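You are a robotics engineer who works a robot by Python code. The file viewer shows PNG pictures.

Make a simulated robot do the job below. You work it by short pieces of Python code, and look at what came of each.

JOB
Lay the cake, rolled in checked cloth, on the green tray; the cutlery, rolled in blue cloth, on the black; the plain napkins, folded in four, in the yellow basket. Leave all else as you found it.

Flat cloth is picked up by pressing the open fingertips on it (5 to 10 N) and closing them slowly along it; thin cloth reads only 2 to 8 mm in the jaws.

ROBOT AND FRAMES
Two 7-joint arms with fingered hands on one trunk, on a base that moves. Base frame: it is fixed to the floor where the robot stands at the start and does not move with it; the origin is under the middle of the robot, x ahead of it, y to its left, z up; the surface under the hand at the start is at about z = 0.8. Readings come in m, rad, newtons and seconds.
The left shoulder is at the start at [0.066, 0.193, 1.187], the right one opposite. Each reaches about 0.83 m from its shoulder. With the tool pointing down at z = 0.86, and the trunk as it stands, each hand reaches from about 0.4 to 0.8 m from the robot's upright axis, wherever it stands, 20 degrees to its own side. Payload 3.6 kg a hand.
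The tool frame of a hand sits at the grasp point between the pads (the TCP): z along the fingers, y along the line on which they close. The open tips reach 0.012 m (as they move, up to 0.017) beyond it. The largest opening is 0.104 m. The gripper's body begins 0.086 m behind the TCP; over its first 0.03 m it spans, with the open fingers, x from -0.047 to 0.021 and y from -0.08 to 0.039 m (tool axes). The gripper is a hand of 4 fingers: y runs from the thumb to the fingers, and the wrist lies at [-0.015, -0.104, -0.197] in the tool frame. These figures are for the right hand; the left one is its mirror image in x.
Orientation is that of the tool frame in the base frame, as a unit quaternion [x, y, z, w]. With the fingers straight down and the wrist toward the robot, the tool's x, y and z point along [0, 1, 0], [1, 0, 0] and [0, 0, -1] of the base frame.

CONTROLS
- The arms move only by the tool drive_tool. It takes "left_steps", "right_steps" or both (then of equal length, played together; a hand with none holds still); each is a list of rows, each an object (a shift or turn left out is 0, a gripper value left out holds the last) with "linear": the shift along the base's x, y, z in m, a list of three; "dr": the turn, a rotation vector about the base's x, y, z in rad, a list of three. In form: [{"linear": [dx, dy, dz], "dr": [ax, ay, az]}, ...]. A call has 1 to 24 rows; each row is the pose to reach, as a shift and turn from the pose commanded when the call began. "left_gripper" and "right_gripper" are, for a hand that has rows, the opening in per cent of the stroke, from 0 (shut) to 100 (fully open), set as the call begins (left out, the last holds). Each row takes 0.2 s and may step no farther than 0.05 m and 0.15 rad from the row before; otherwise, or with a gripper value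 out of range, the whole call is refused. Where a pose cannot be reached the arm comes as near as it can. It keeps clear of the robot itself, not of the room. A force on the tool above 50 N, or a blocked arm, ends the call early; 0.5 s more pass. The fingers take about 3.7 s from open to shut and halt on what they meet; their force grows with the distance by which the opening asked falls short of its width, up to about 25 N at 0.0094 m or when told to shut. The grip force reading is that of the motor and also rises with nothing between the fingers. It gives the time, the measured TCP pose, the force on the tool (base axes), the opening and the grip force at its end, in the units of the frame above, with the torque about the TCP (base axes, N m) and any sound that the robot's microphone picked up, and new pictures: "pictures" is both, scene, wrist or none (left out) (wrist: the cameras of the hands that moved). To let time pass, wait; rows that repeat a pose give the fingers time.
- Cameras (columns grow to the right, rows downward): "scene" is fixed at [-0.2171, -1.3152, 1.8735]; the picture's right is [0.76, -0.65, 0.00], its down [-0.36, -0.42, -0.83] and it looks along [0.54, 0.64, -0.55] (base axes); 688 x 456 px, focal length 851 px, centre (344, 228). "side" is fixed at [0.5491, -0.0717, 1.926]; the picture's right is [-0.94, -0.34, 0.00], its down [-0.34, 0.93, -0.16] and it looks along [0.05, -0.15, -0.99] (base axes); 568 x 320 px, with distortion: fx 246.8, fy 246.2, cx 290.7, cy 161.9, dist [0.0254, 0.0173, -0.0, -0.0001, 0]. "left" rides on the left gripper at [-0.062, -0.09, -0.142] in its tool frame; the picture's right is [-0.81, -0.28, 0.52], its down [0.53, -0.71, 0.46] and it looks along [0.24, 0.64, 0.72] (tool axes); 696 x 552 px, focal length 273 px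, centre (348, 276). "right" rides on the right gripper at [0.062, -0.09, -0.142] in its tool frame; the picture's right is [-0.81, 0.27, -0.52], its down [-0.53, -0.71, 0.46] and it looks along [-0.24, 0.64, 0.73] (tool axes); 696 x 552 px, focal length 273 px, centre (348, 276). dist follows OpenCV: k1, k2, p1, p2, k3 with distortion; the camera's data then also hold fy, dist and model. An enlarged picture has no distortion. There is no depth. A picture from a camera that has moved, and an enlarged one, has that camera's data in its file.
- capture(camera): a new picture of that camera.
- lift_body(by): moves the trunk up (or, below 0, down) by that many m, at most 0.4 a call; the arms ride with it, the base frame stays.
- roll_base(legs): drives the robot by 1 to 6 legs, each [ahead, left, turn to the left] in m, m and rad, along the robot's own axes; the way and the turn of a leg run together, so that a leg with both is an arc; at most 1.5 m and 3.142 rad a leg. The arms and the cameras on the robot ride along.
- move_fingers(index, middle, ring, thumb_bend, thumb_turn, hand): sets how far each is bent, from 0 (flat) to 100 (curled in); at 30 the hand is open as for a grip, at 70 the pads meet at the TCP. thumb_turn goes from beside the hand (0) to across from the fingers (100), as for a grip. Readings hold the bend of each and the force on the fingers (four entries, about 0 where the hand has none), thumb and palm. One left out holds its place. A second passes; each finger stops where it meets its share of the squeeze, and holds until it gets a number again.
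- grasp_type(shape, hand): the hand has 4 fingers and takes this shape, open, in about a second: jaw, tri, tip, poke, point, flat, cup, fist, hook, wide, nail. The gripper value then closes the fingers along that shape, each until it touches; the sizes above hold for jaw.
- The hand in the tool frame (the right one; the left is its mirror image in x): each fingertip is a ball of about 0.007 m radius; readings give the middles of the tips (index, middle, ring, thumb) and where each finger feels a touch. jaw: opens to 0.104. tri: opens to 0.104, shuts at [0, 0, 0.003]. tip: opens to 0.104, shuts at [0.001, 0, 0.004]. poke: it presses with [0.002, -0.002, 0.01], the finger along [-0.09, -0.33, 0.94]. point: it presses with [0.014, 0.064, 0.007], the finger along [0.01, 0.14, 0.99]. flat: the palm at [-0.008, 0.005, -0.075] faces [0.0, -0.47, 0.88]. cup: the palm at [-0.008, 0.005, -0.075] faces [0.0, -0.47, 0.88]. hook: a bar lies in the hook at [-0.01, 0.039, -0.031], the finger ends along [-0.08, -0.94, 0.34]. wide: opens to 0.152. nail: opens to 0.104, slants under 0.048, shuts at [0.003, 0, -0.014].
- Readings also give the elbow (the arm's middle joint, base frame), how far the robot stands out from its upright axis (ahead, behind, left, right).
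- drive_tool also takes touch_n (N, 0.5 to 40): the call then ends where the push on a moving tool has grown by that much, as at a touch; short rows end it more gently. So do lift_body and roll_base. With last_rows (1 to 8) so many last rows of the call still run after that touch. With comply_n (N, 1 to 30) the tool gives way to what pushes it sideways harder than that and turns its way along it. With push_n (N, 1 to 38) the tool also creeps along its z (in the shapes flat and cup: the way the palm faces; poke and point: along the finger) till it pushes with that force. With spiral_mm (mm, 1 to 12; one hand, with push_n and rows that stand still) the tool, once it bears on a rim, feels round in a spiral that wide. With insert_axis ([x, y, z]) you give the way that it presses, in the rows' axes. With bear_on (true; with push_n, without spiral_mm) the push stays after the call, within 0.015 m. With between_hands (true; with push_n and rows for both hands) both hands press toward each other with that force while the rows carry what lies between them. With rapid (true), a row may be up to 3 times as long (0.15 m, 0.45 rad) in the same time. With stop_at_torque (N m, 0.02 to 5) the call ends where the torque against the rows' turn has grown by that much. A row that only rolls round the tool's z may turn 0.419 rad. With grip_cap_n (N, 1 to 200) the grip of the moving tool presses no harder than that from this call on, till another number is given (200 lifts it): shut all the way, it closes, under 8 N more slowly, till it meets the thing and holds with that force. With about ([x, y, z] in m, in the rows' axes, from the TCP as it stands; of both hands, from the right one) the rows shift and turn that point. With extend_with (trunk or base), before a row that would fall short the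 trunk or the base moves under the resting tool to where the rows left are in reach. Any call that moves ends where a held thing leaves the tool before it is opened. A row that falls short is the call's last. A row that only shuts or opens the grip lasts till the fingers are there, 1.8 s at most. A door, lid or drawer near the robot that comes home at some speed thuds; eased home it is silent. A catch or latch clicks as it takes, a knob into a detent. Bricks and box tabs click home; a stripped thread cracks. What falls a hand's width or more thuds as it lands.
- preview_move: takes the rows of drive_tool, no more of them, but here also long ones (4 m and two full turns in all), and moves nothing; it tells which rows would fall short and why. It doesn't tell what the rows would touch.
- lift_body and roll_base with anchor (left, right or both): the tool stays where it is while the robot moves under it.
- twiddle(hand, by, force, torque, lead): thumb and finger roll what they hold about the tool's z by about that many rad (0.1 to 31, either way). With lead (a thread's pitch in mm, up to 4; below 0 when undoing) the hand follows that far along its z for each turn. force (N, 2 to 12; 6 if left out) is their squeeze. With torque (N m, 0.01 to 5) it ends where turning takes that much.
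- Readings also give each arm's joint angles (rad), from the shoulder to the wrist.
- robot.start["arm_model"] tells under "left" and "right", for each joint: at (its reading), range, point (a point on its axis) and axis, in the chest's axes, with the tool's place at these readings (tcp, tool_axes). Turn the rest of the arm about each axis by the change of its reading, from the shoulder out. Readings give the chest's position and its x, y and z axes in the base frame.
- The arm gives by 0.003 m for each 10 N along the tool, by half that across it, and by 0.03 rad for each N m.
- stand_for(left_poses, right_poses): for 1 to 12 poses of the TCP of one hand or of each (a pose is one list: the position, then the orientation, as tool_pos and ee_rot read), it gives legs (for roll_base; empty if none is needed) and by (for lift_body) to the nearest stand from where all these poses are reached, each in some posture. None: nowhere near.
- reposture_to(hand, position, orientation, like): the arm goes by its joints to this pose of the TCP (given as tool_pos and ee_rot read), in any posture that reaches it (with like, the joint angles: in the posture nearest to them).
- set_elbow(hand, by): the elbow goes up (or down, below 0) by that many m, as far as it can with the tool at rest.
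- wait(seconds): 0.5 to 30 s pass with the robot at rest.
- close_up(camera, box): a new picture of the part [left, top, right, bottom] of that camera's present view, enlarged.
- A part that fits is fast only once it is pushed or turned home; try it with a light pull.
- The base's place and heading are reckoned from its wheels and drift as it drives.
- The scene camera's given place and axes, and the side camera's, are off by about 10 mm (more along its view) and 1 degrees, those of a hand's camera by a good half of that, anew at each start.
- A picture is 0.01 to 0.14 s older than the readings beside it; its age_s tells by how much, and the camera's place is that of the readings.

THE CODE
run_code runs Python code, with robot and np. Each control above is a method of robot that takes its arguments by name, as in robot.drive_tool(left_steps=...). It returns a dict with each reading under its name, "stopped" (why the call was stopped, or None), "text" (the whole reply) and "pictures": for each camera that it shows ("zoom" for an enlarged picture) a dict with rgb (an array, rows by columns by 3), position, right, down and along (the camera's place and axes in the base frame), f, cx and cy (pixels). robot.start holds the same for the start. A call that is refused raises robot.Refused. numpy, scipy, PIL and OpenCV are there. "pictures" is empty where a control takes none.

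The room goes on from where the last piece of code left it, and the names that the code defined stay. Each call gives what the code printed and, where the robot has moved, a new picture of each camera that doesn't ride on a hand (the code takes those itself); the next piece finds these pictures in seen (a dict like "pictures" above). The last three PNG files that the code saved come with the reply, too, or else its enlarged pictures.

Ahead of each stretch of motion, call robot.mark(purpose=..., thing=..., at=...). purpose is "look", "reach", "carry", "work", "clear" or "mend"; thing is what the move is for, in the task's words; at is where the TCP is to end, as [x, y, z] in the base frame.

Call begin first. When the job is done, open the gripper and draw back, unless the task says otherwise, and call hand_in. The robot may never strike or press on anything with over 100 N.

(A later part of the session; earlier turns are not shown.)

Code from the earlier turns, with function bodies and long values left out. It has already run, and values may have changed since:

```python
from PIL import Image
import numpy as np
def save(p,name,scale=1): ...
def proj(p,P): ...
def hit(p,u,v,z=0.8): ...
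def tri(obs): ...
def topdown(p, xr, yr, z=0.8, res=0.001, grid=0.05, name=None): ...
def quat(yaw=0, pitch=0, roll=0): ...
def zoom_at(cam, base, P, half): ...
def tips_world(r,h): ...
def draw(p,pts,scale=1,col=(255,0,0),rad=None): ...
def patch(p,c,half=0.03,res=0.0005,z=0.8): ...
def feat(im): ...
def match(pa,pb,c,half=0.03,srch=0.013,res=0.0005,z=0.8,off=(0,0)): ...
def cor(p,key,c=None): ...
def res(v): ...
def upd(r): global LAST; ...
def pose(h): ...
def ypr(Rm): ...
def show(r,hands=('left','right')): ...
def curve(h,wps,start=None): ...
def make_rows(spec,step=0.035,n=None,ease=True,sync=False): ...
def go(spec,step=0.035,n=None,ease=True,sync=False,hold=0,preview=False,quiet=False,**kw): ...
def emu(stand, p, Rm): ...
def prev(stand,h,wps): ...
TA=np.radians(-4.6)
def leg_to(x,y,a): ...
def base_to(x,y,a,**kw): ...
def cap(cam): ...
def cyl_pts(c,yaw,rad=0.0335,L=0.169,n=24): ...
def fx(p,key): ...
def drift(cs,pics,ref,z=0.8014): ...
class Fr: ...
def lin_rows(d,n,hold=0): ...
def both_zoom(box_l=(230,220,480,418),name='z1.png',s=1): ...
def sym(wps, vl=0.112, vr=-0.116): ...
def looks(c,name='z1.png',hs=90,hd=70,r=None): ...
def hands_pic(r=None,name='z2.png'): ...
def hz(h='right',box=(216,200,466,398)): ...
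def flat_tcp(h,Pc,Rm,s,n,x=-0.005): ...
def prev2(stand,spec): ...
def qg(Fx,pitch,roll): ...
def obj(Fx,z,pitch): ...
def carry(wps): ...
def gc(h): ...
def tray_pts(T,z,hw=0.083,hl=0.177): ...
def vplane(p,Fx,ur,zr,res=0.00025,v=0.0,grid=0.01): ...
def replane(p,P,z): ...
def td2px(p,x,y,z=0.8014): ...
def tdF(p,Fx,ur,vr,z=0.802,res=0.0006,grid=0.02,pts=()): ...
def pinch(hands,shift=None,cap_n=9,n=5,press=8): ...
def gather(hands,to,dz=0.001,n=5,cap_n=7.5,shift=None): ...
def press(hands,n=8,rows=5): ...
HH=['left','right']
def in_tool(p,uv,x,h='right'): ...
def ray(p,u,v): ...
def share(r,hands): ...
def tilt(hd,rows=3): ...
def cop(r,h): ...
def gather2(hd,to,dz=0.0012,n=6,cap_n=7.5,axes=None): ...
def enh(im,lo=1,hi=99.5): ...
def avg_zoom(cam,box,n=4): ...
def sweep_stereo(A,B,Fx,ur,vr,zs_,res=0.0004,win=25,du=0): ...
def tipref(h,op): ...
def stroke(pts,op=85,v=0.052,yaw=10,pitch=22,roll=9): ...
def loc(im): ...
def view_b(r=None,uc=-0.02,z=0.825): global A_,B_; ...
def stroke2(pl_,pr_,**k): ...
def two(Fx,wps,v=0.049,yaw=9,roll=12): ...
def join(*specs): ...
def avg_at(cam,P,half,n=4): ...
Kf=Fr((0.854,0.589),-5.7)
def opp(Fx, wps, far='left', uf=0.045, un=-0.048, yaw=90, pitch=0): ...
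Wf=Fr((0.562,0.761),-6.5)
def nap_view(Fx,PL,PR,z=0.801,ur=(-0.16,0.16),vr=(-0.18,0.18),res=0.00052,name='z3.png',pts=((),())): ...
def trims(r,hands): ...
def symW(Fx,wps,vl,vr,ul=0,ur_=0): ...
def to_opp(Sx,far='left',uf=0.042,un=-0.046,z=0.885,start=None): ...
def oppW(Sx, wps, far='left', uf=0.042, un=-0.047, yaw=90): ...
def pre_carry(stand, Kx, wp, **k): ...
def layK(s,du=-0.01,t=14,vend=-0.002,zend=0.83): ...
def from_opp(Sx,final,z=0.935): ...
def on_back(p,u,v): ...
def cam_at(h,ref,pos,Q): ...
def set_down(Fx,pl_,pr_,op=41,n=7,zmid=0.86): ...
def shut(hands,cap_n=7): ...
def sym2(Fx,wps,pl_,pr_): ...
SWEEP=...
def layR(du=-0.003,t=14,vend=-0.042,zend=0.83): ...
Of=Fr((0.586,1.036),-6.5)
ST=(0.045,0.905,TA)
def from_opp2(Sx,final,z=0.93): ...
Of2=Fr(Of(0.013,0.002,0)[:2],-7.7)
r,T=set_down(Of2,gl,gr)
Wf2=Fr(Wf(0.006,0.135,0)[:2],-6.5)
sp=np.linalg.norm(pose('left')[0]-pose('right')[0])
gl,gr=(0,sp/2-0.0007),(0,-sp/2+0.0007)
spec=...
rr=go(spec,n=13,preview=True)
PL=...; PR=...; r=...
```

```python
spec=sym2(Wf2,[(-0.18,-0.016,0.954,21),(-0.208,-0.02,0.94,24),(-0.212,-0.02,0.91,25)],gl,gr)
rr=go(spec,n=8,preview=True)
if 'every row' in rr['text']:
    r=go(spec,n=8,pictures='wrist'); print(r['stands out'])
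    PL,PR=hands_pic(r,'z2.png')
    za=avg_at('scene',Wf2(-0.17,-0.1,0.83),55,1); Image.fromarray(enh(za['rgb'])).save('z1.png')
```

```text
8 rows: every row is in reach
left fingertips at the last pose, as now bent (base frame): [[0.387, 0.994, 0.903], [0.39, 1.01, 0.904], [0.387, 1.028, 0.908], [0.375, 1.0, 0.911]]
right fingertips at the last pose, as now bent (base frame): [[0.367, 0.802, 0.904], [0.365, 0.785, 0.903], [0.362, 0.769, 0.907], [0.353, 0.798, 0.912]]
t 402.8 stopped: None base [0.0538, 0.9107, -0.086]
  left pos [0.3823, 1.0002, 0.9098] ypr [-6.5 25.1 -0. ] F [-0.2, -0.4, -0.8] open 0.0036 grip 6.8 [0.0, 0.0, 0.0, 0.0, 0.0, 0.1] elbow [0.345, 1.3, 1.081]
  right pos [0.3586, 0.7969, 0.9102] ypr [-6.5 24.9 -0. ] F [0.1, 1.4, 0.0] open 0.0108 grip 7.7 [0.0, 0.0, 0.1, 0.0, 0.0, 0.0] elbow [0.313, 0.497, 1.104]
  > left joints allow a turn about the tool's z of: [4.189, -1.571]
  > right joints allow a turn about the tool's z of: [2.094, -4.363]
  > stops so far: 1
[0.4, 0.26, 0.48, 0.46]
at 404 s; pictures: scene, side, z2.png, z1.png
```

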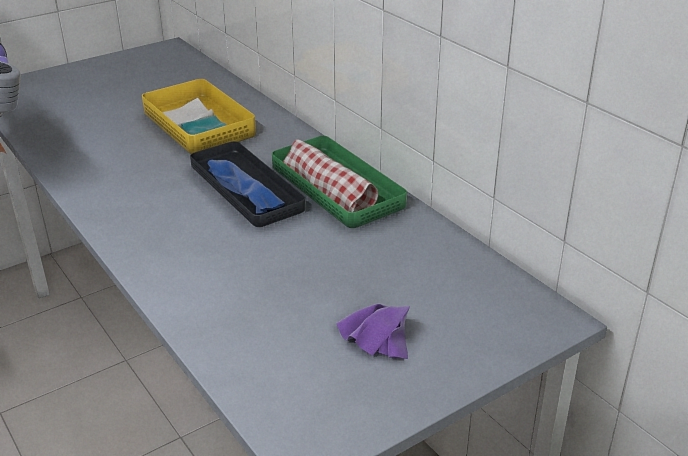

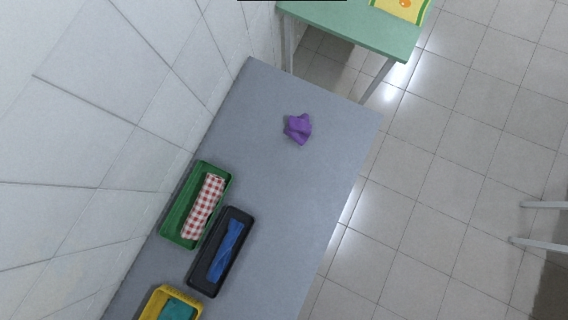

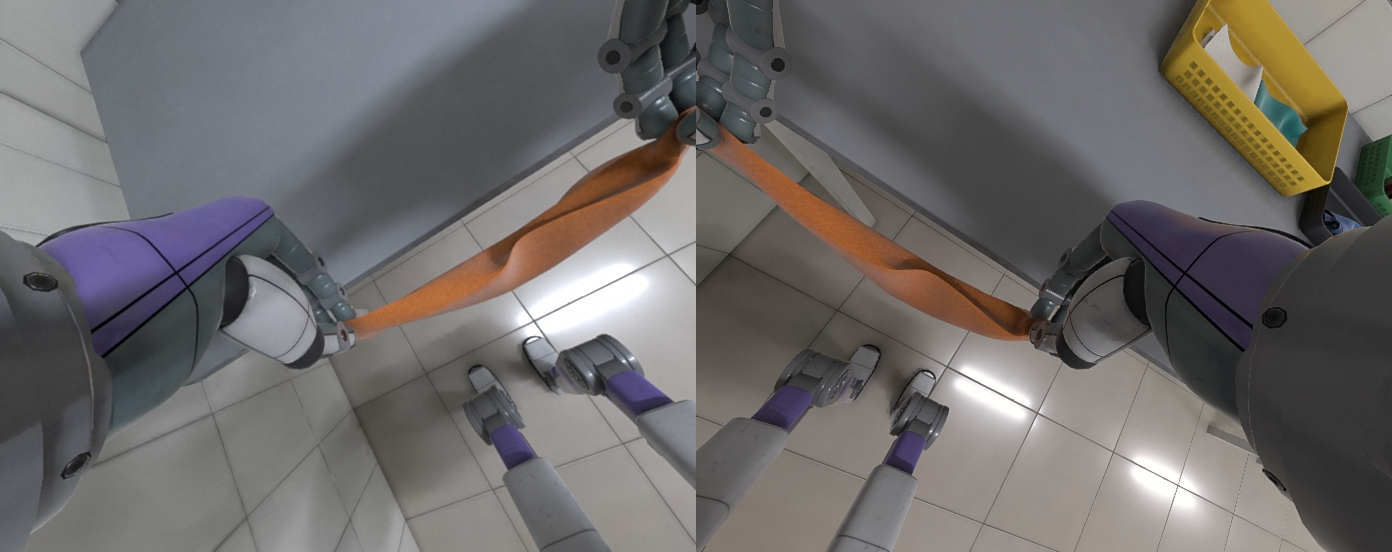

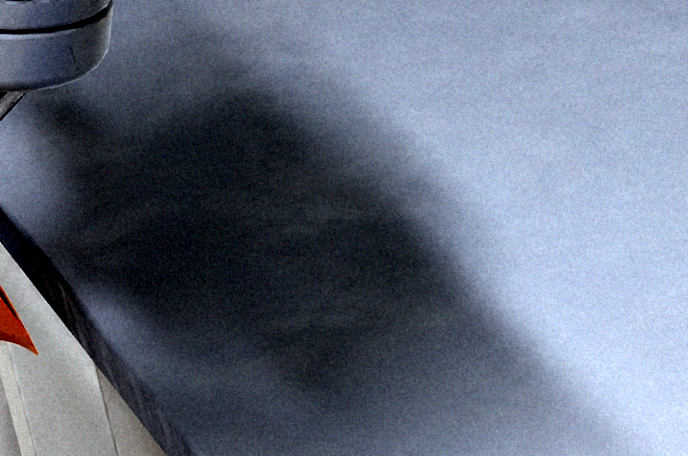

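```python
gl,gr=(0,gl[1]+0.0015),(0,gr[1]-0.0015)
r=go(sym2(Wf2,SWEEP,gl,gr),n=13,pictures='wrist')
PL,PR=hands_pic(r,'z2.png'); nap_view(Wf2,PL,PR,z=0.803,ur=(-0.18,0.1))
za=avg_at('scene',Wf2(-0.04,-0.06,0.82),60,1); Image.fromarray(enh(za['rgb'])).save('z1.png')
```

```text
t 406.6 stopped: None base [0.0538, 0.9108, -0.086]
  left pos [0.6129, 0.9757, 0.8234] ypr [-6.7 24.9  0. ] F [-0.4, -0.3, -1.0] open 0.0036 grip 6.9 [0.0, 0.0, 0.0, 0.0, 0.0, 0.1] elbow [0.401, 1.199, 1.064]
  right pos [0.5897, 0.7684, 0.8228] ypr [-6.4 25.   0.2] F [-0.1, 1.4, 0.1] open 0.0108 grip 7.1 [0.0, 0.1, 0.0, 0.1, 0.0, 0.0] elbow [0.36, 0.567, 1.088]
  > left joints allow a turn about the tool's z of: [1.396, -1.396]
  > right joints allow a turn about the tool's z of: [1.396, -1.396]
  > stops so far: 1
at 407 s; pictures: scene, side, z2.png, z3.png, z1.png
```

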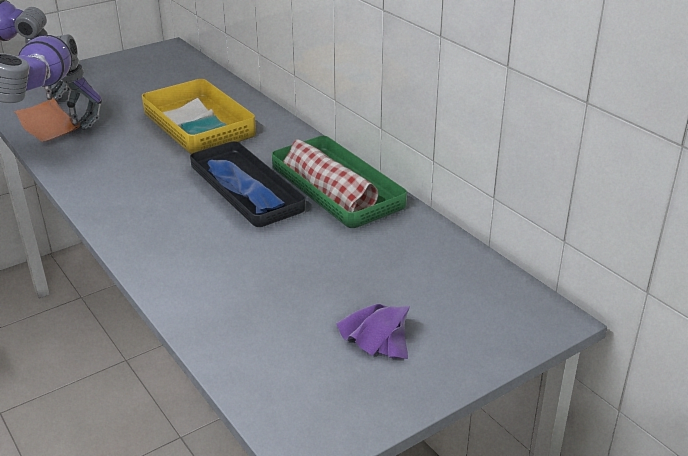

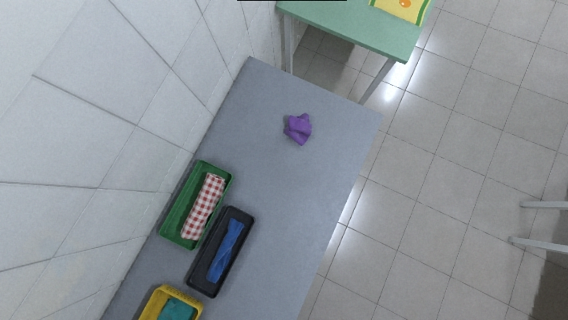

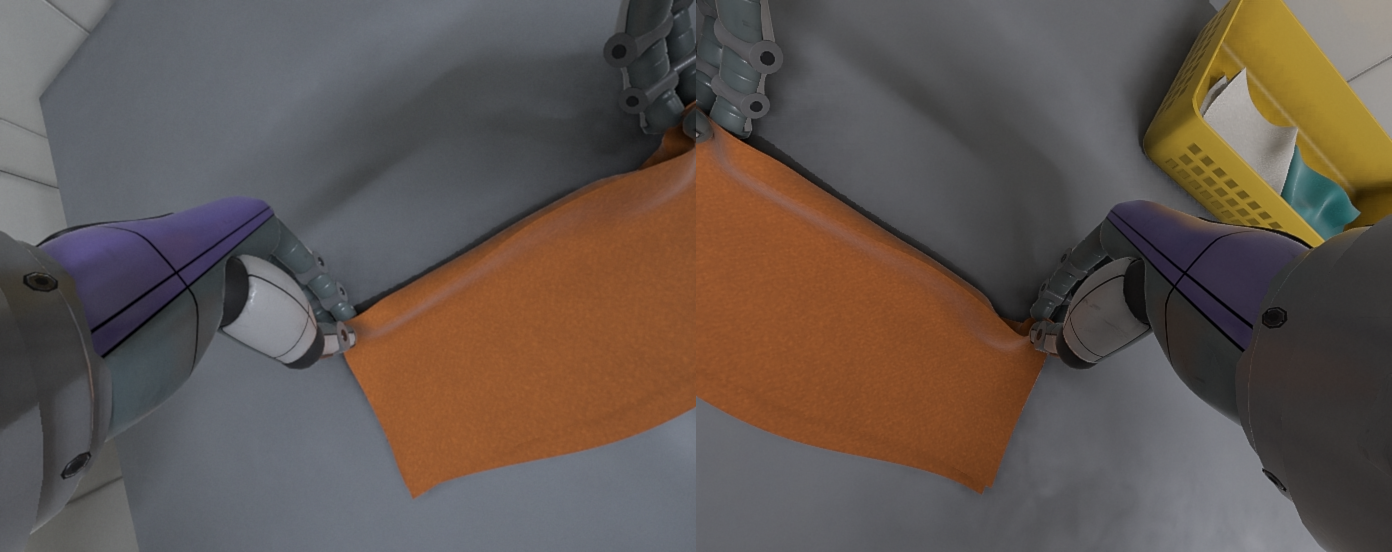

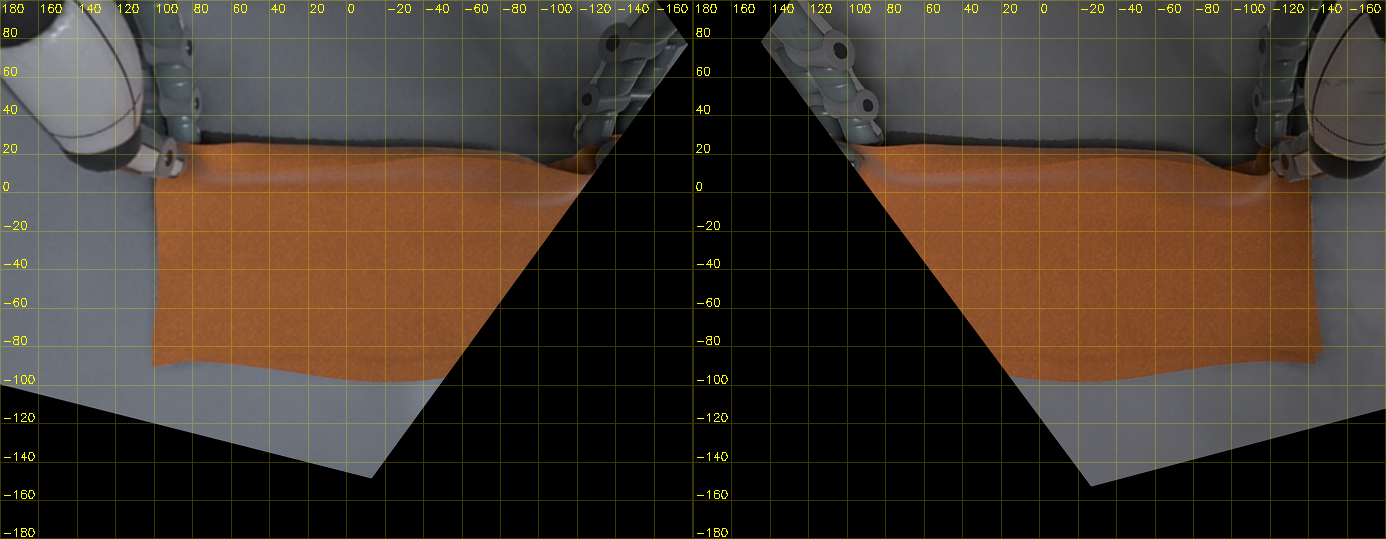

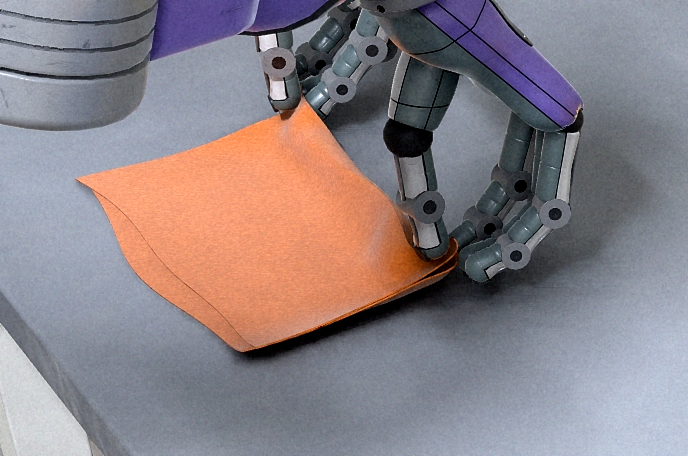

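```python
robot.mark(purpose='reach',thing='doubled orange napkin, for the second fold',at=Wf2(0.016,-0.022,0.88).tolist())
r=go(sym2(Wf2,[(0.022,-0.02,0.8245,22),(0.025,-0.02,0.829,17)],gl,gr),n=4,ease=False,left_gripper=43,right_gripper=43,quiet=True)
Sf=Fr(Wf2(-0.026,-0.022,0)[:2],-7.0)
spec=to_opp(Sf,uf=0.042,un=-0.045)
rr=go(spec,n=16,sync=True,preview=True)
if 'every row' in rr['text']:
    r=go(spec,n=16,sync=True,pictures='wrist')
    PL,PR=hands_pic(r,'z2.png'); nap_view(Sf,PL,PR,z=0.803,ur=(-0.12,0.12))
    za=avg_at('scene',Sf(0,0,0.83),65,1); Image.fromarray(enh(za['rgb'])).save('z1.png')
```

```text
16 rows: every row is in reach
left fingertips at the last pose, as now bent (base frame): [[0.588, 0.841, 0.881], [0.605, 0.84, 0.881], [0.621, 0.838, 0.884], [0.601, 0.901, 0.882]]
right fingertips at the last pose, as now bent (base frame): [[0.508, 0.91, 0.88], [0.525, 0.908, 0.88], [0.541, 0.907, 0.883], [0.507, 0.851, 0.882]]
t 411.5 stopped: None base [0.0538, 0.9108, -0.086]
  left pos [0.5964, 0.8702, 0.8846] ypr [-97.2   0.2  -0. ] F [-0.1, 0.4, -0.4] open 0.0423 grip 0.1 [0.0, 0.0, 0.0, 0.0, 0.0, 0.0] elbow [0.417, 1.173, 1.08]
  right pos [0.5104, 0.8813, 0.885] ypr [83.1  0.   0. ] F [0.0, 0.0, 0.4] open 0.0435 grip 0.0 [0.0, 0.1, 0.1, 0.0, 0.0, 0.0] elbow [0.349, 0.538, 1.106]
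  > left joints allow a turn about the tool's z of: [0.873, -1.396]
  > right joints allow a turn about the tool's z of: [2.443, -1.222]
  > stops so far: 1
at 411 s; pictures: scene, side, z2.png, z3.png, z1.png
```

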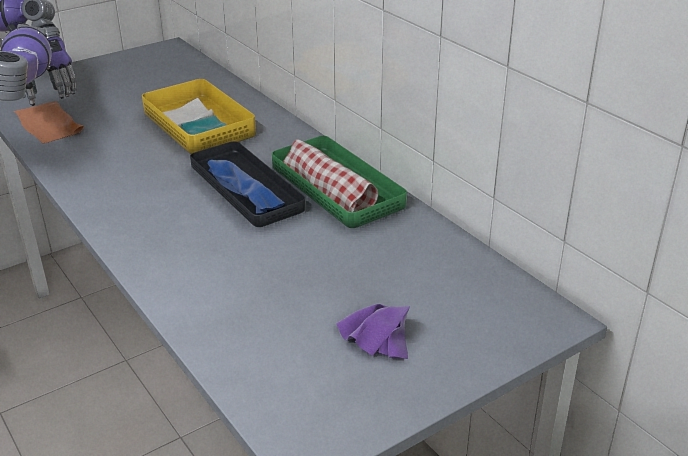

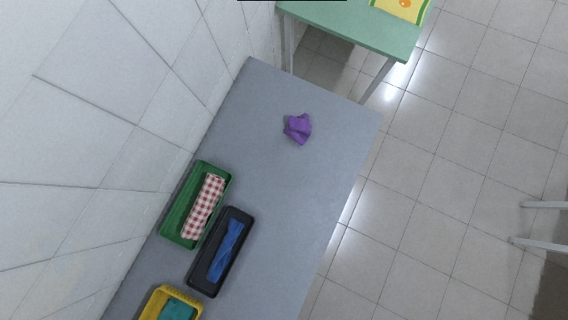

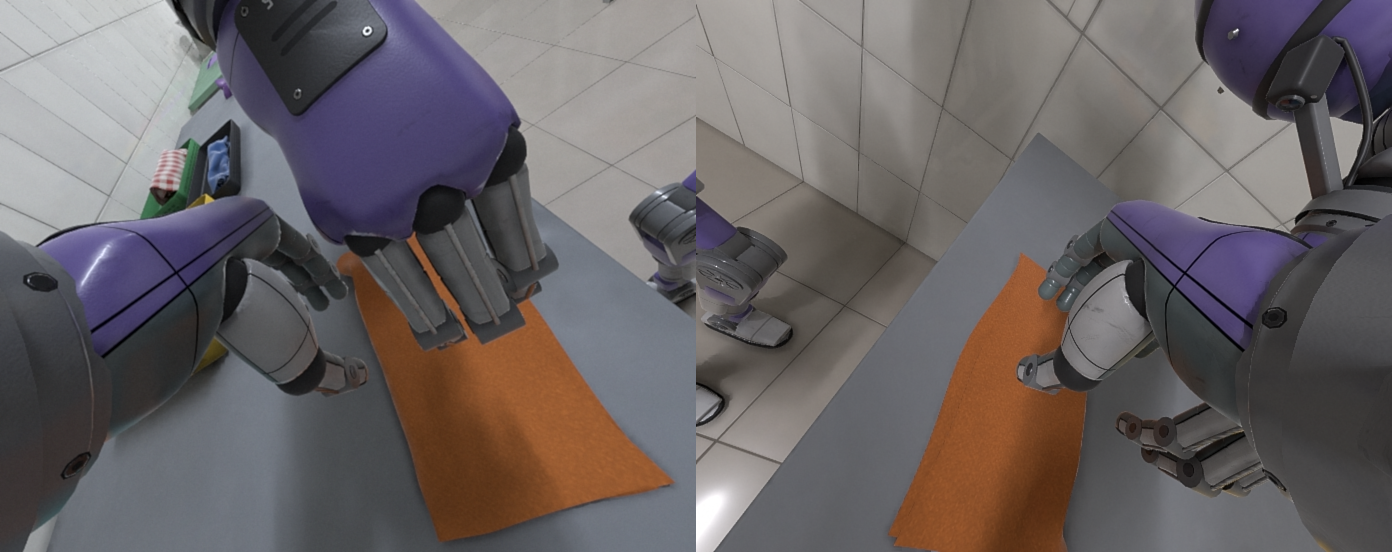

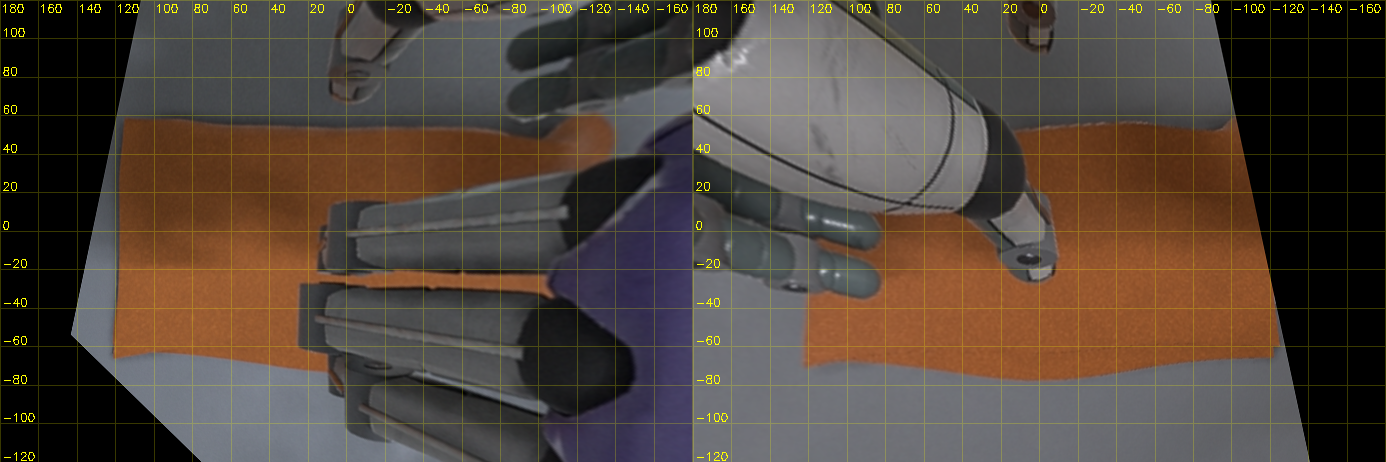

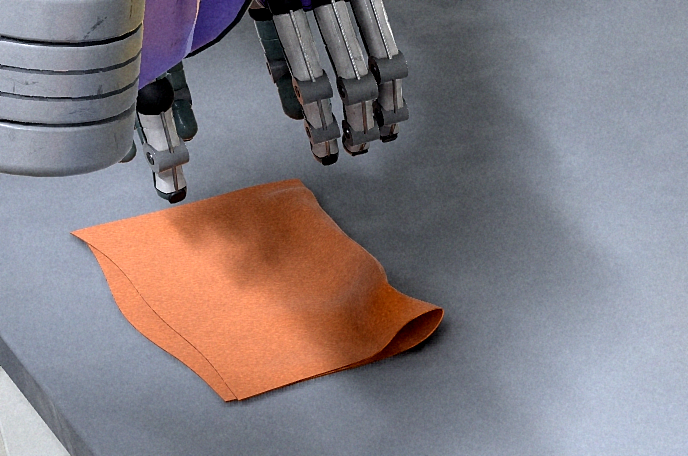

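```python
KW=dict(uf=0.037,un=-0.049)
r=go(oppW(Sf,[(0,-0.002,0.8165,0)],**KW),n=5,quiet=True)
r=press(HH,n=9); share(r,HH); T=trims(r,HH)
if all(abs(cop(r,h))<0.03 for h in HH):
    robot.mark(purpose='work',thing='fold the orange napkin in four',at=Sf(0.037,-0.002,0.97).tolist())
    r=gather2(T,8); r=shut(HH)
PL,PR=hands_pic(None,'z2.png')
za=avg_at('scene',Sf(0,0,0.83),60,1); Image.fromarray(enh(za['rgb'])).save('z1.png')
a=avg_zoom('right',[250,240,410,367],1); b=avg_zoom('left',[286,240,446,367],1)
Image.fromarray(np.hstack([enh(b['rgb']),enh(a['rgb'])])).save('z3.png')
```

```text
pressed [(0.8125, 8.3), (0.8126, 8.5)]
left F [-0.4  1.3  8.3] tau [-0.06  0.02 -0.02] centre of pressure y,x (mm) 9.1 -0.8 open 0.045 z 0.8125 ypr [-96.7  -0.1   0. ]
right F [ 0.2 -0.5  8.5] tau [ 0.02 -0.01  0.02] centre of pressure y,x (mm) 3.1 -0.6 open 0.045 z 0.8126 ypr [83.   0.1  0.1]
left pitch -0.11 cop 9.1 trim -0.13
right pitch 0.12 cop 3.1 trim -0.05
left F [-1.  -1.9  7.8] tau [-0.09  0.03  0.  ] centre of pressure y,x (mm) 9.0 -1.4 open 0.0114 z 0.8117 ypr [-96.7  -0.3   0. ]
right F [0.3 0.4 9.7] tau [-0.05  0.01  0.02] centre of pressure y,x (mm) -5.7 0.7 open 0.0099 z 0.812 ypr [83.  0.  0.]
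[7.3, 5.3] None
shut [(0.0114, 7.6), (0.009, 6.3)] None
at 417 s; pictures: scene, side, z2.png, z1.png, z3.png
```

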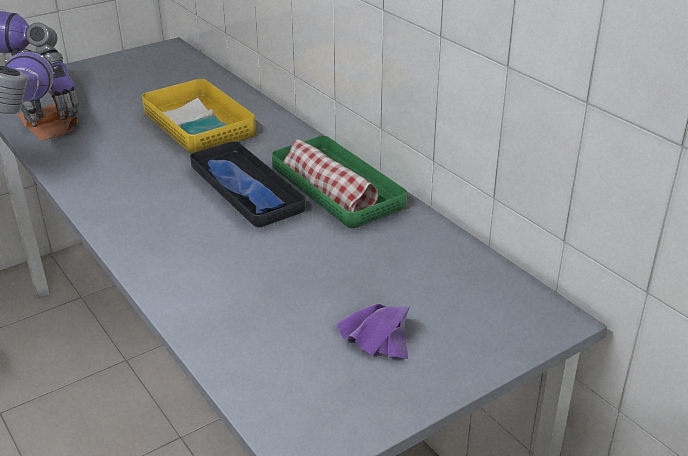

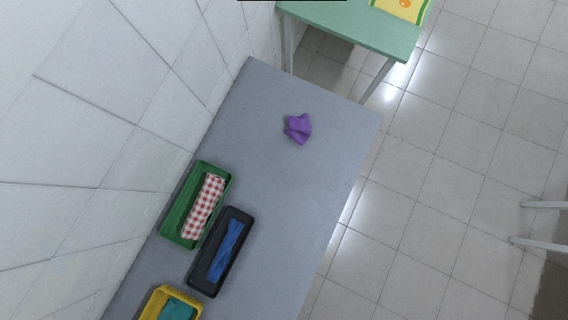

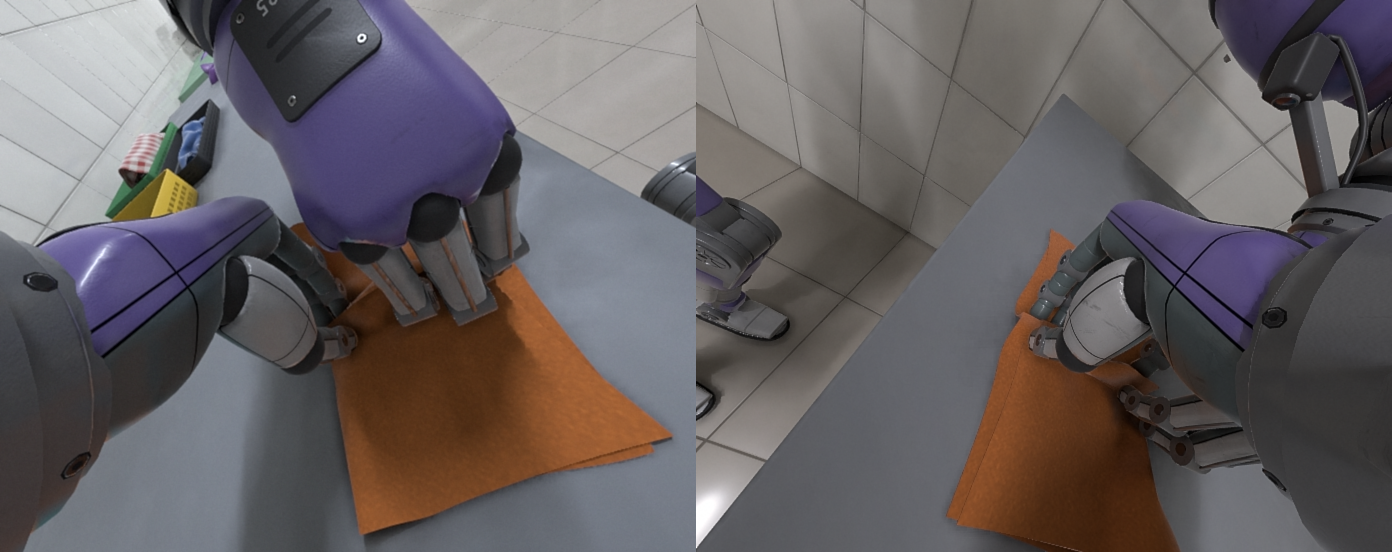

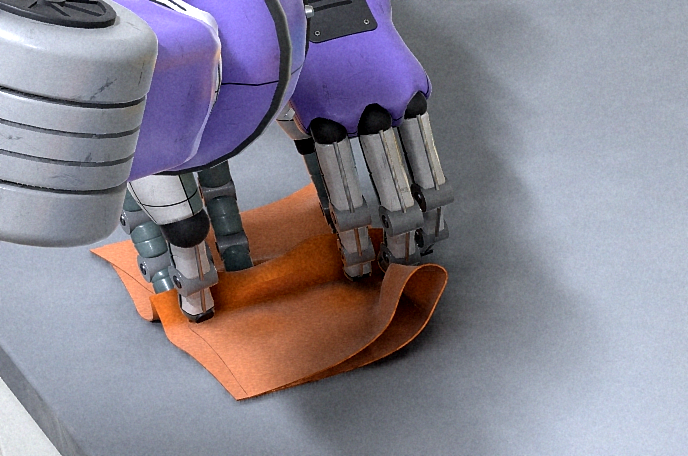

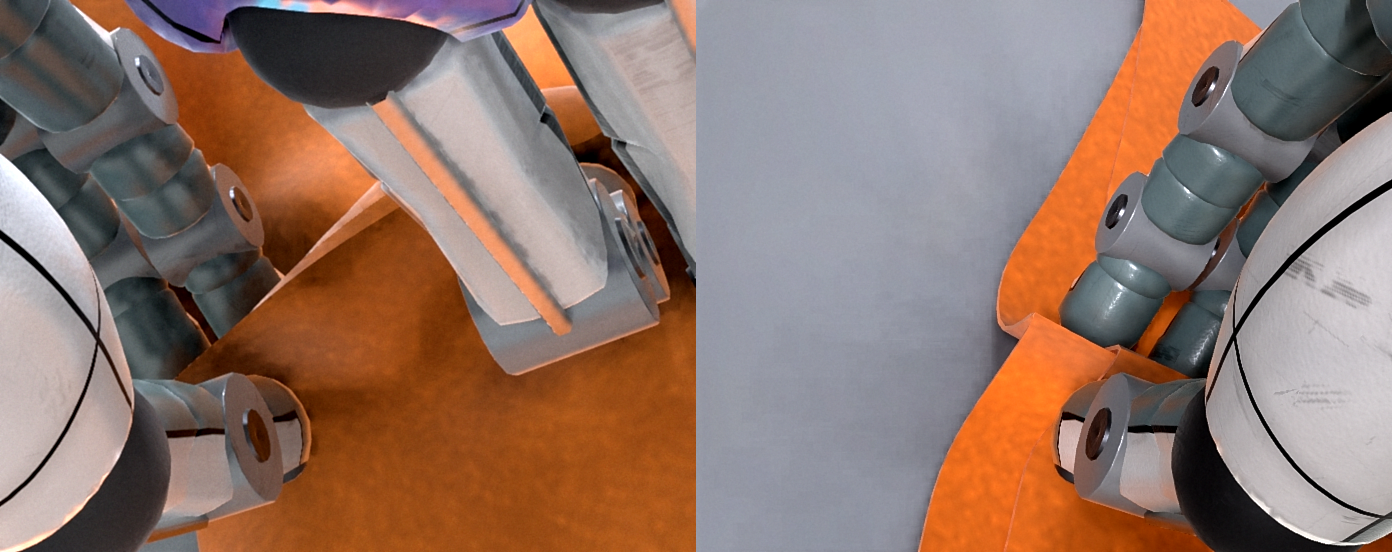

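```python
ST=(0.288,0.675,TA)
end=pre_carry(ST,Kf,(-0.004,0.2,0.978,0),**KW)
spec=join(oppW(Sf,[(0,-0.002,0.85,0),(0.005,0.01,0.92,0),(0.03,0.07,0.968,0)],**KW),end)
rr=go(spec,n=12,preview=True)
def layL(du=-0.004,t=13,vend=0.004,zend=0.85):
    return [(du,0.2,0.962,0),(du,0.192,0.945,0),(du,0.14,0.925,t*0.4),(du,0.10,0.9,t*0.7),(du,0.062,0.879,t*0.9),(du,vend+0.022,zend+0.012,t),(du,vend,zend,t)]
prev2(ST,oppW(Kf,layL(),**KW))
if 'every row' in rr['text']:
    r=go(spec,n=12,pictures='wrist'); print(r['stands out'])
    za=avg_at('scene',pose('right')[0]+[0.04,0,-0.07],60,1); Image.fromarray(enh(za['rgb'])).save('z1.png')
    if not r['stopped']:
        robot.mark(purpose='carry',thing='orange napkin folded in four, to the yellow basket',at=Kf(0.033,0.004,0.85).tolist())
        r=base_to(*ST)
    PL,PR=hands_pic(None,'z2.png')
    a=tdF(PL,Kf,(-0.14,0.14),(-0.2,0.26),z=0.86,res=0.0007); b=tdF(PR,Kf,(-0.14,0.14),(-0.2,0.26),z=0.86,res=0.0007)
    za=avg_at('scene',Kf(0,0.1,0.88),80,1)
    Image.fromarray(np.hstack([b,enh(za['rgb'])[:b.shape[0]]])).save('z3.png')
    print([Kf.inv(pose(h)[0]).round(3) for h in HH])
```

```text
12 rows: every row is in reach
left fingertips at the last pose, as now bent (base frame): [[0.667, 1.011, 0.97], [0.683, 1.006, 0.97], [0.701, 1.009, 0.973], [0.675, 1.028, 0.971]]
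right fingertips at the last pose, as now bent (base frame): [[0.582, 1.034, 0.97], [0.599, 1.031, 0.97], [0.614, 1.027, 0.973], [0.586, 1.014, 0.971]]
(0.288, 0.675, np.float64(-0.08028514559173916)) -> ['every row is in reach']
t 419.8 stopped: None base [0.0538, 0.9108, -0.086]
  left pos [0.6738, 1.0187, 0.9732] ypr [-96.3   0.6   0.1] F [-0.1, -0.3, -0.9] open 0.0108 grip 7.1 [0.0, 0.1, 0.0, 0.0, 0.0, 0.1] elbow [0.424, 1.201, 1.138]
  right pos [0.587, 1.0246, 0.9733] ypr [84.   0.5  0.1] F [-0.1, 0.2, 0.1] open 0.0057 grip 7.3 [0.0, 0.0, 0.0, 0.0, 0.0, 0.0] elbow [0.412, 0.694, 1.152]
  > left joints allow a turn about the tool's z of: [0.349, -1.396]
  > right joints allow a turn about the tool's z of: [1.745, -0.524]
  > stops so far: 1
[0.67, 0.26, 0.4, 0.26]
t 423.2 stopped: None base [0.2885, 0.6764, -0.081]
  left pos [0.9083, 0.7865, 0.9725] ypr [-96.1   0.7  -0. ] F [-0.1, 0.0, -0.9] open 0.0108 grip 6.8 [0.0, 0.1, 0.0, 0.0, 0.0, 0.0] elbow [0.658, 0.969, 1.137]
  right pos [0.8214, 0.7924, 0.9728] ypr [84.   0.3 -0. ] F [0.2, 0.0, 0.3] open 0.0057 grip 7.2 [0.0, 0.0, 0.0, 0.0, 0.0, 0.1] elbow [0.647, 0.461, 1.152]
  > stops so far: 1
  chest [0.3345, 0.6728, 1.1987] stands out [0.68, 0.26, 0.4, 0.26]
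[array([0.034, 0.202, 0.972]), array([-0.053,  0.199,  0.973])]
at 424 s; pictures: scene, side, z1.png, z2.png, z3.png
```

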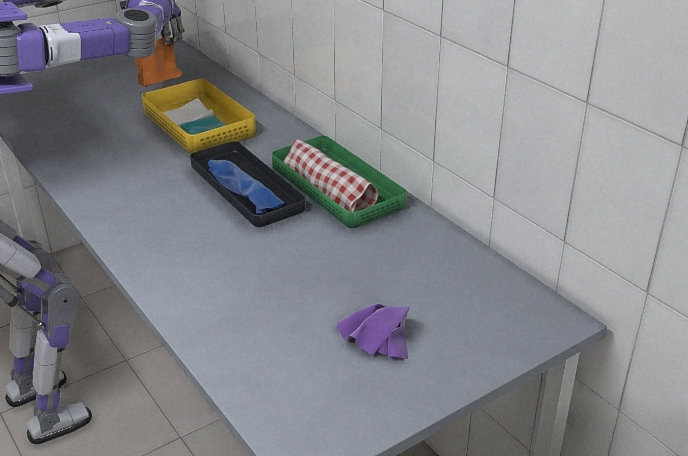

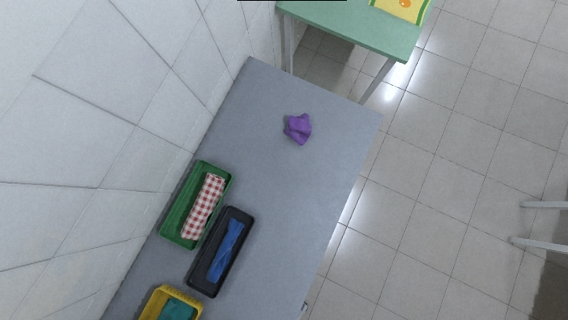

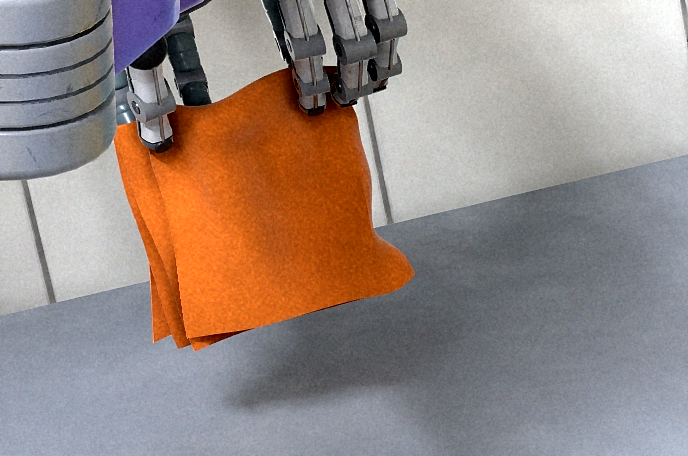

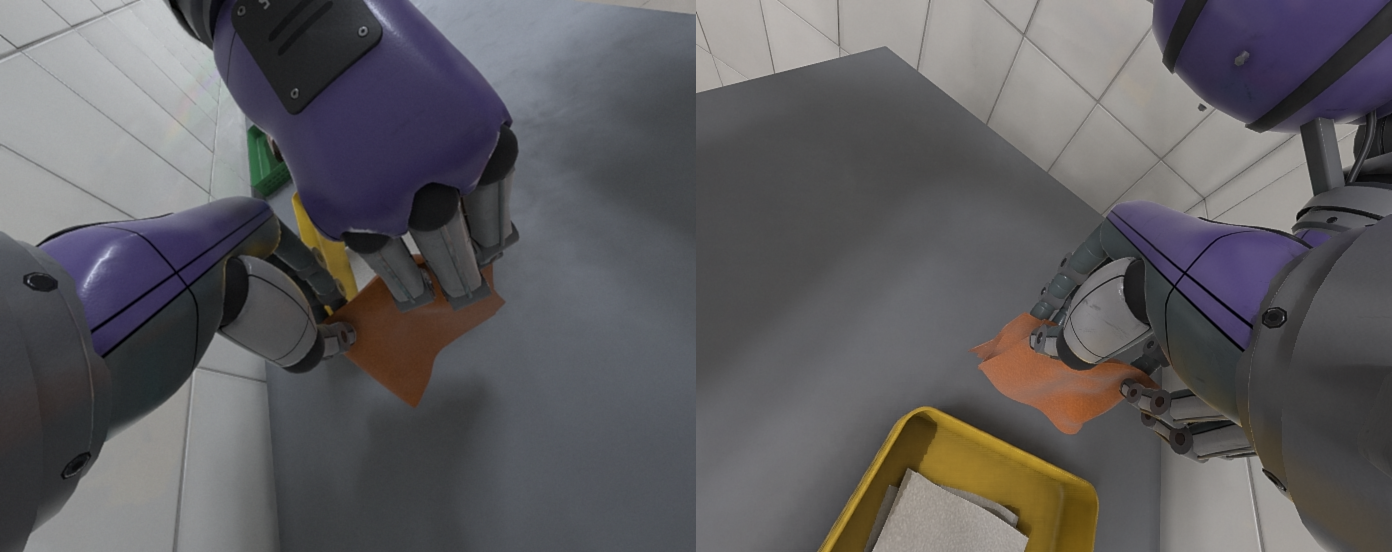

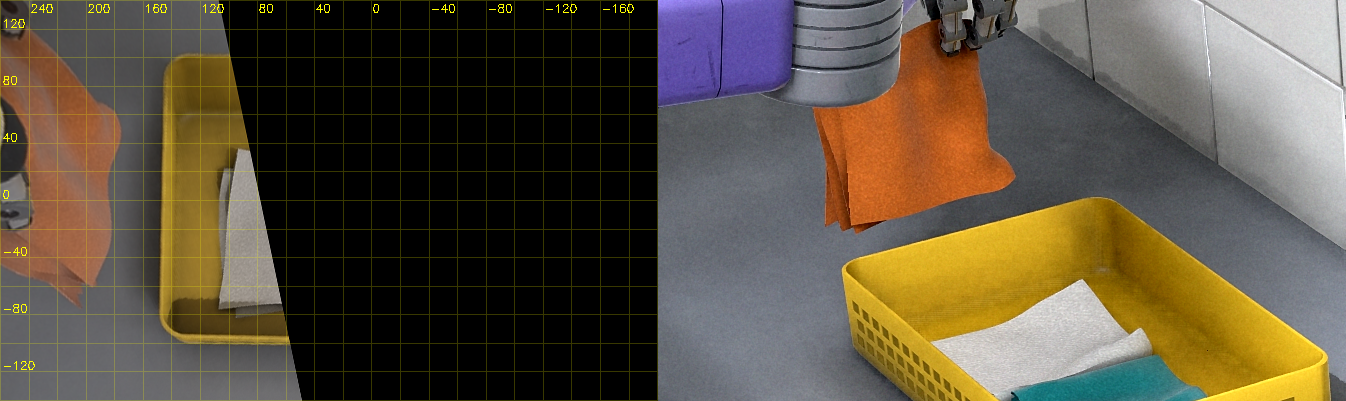

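```python
spec=oppW(Kf,layL(du=0.0,vend=0.008),**KW)
rr=go(spec,n=14,preview=True)
if 'every row' in rr['text']:
    r=go(spec,n=14,pictures='wrist')
    PL,PR=hands_pic(r,'z2.png')
    za=avg_at('scene',Kf(0,0.05,0.85),70,1); Image.fromarray(enh(za['rgb'])).save('z1.png')
```

```text
14 rows: every row is in reach
left fingertips at the last pose, as now bent (base frame): [[0.884, 0.586, 0.845], [0.901, 0.583, 0.845], [0.918, 0.584, 0.849], [0.891, 0.6, 0.851]]
right fingertips at the last pose, as now bent (base frame): [[0.801, 0.61, 0.848], [0.817, 0.608, 0.849], [0.834, 0.603, 0.851], [0.806, 0.594, 0.846]]
t 427.3 stopped: None base [0.2887, 0.6762, -0.081]
  left pos [0.8914, 0.5935, 0.8498] ypr [-95.8  13.2   0.3] F [-0.2, -0.1, -0.9] open 0.0108 grip 6.6 [0.0, 0.0, 0.1, 0.1, 0.1, 0.0] elbow [0.662, 0.787, 1.114]
  right pos [0.8057, 0.6019, 0.8501] ypr [ 84.5 -12.4  -0.1] F [0.3, 0.6, -0.1] open 0.0057 grip 6.8 [0.1, 0.0, 0.0, 0.1, 0.1, 0.0] elbow [0.562, 0.307, 1.059]
  > left joints allow a turn about the tool's z of: [0.0, -1.396]
  > right joints allow a turn about the tool's z of: [0.524, -1.222]
  > stops so far: 1
at 427 s; pictures: scene, side, z2.png, z1.png
```

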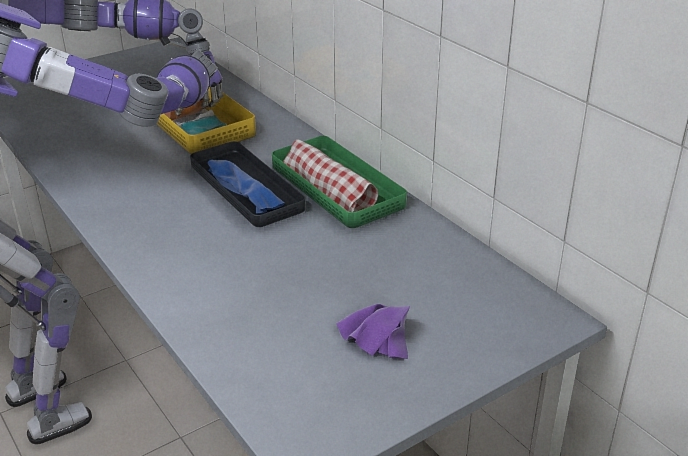

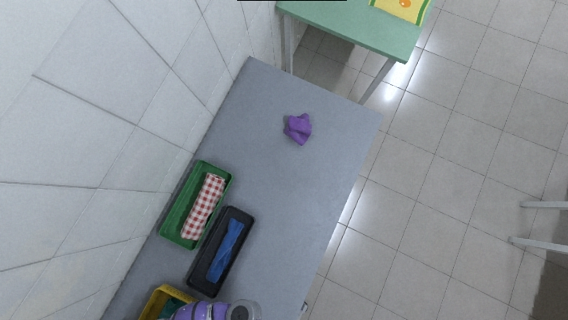

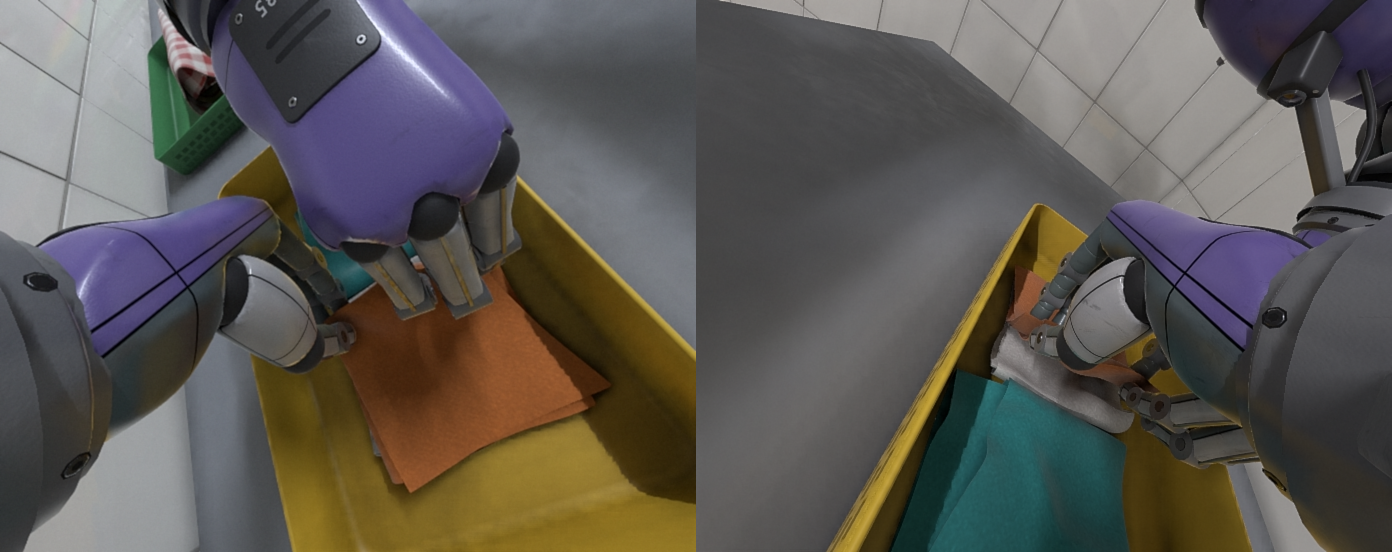

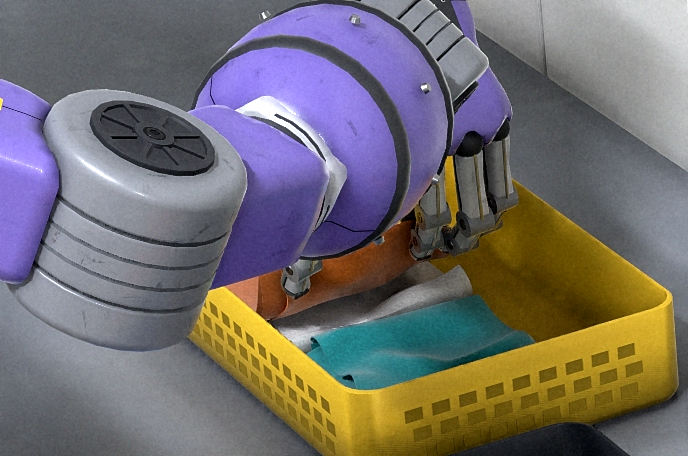

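```python
PS_=avg_at('scene',(0.63,-0.42,0.82),60,n=6); PD_=avg_at('side',(0.63,-0.42,0.82),36,n=6)
print(PS_['rgb'].shape,PD_['rgb'].shape)
def up_(im,k): return np.array(Image.fromarray(np.asarray(im).astype(np.uint8)).resize((int(im.shape[1]*k),int(im.shape[0]*k)),Image.BICUBIC))
Image.fromarray(up_(enh(PS_['rgb'],0.2,90),1.6)).save('z1.png')
Image.fromarray(up_(enh(PD_['rgb'],0.2,90),1.8)).save('z2.png')
a=cap('scene'); Image.fromarray(up_(a['rgb'],1.6)).save('z3.png')
```

```text
(456, 688, 3) (319, 568, 3)
at 427 s; pictures: z1.png, z2.png, z3.png
```

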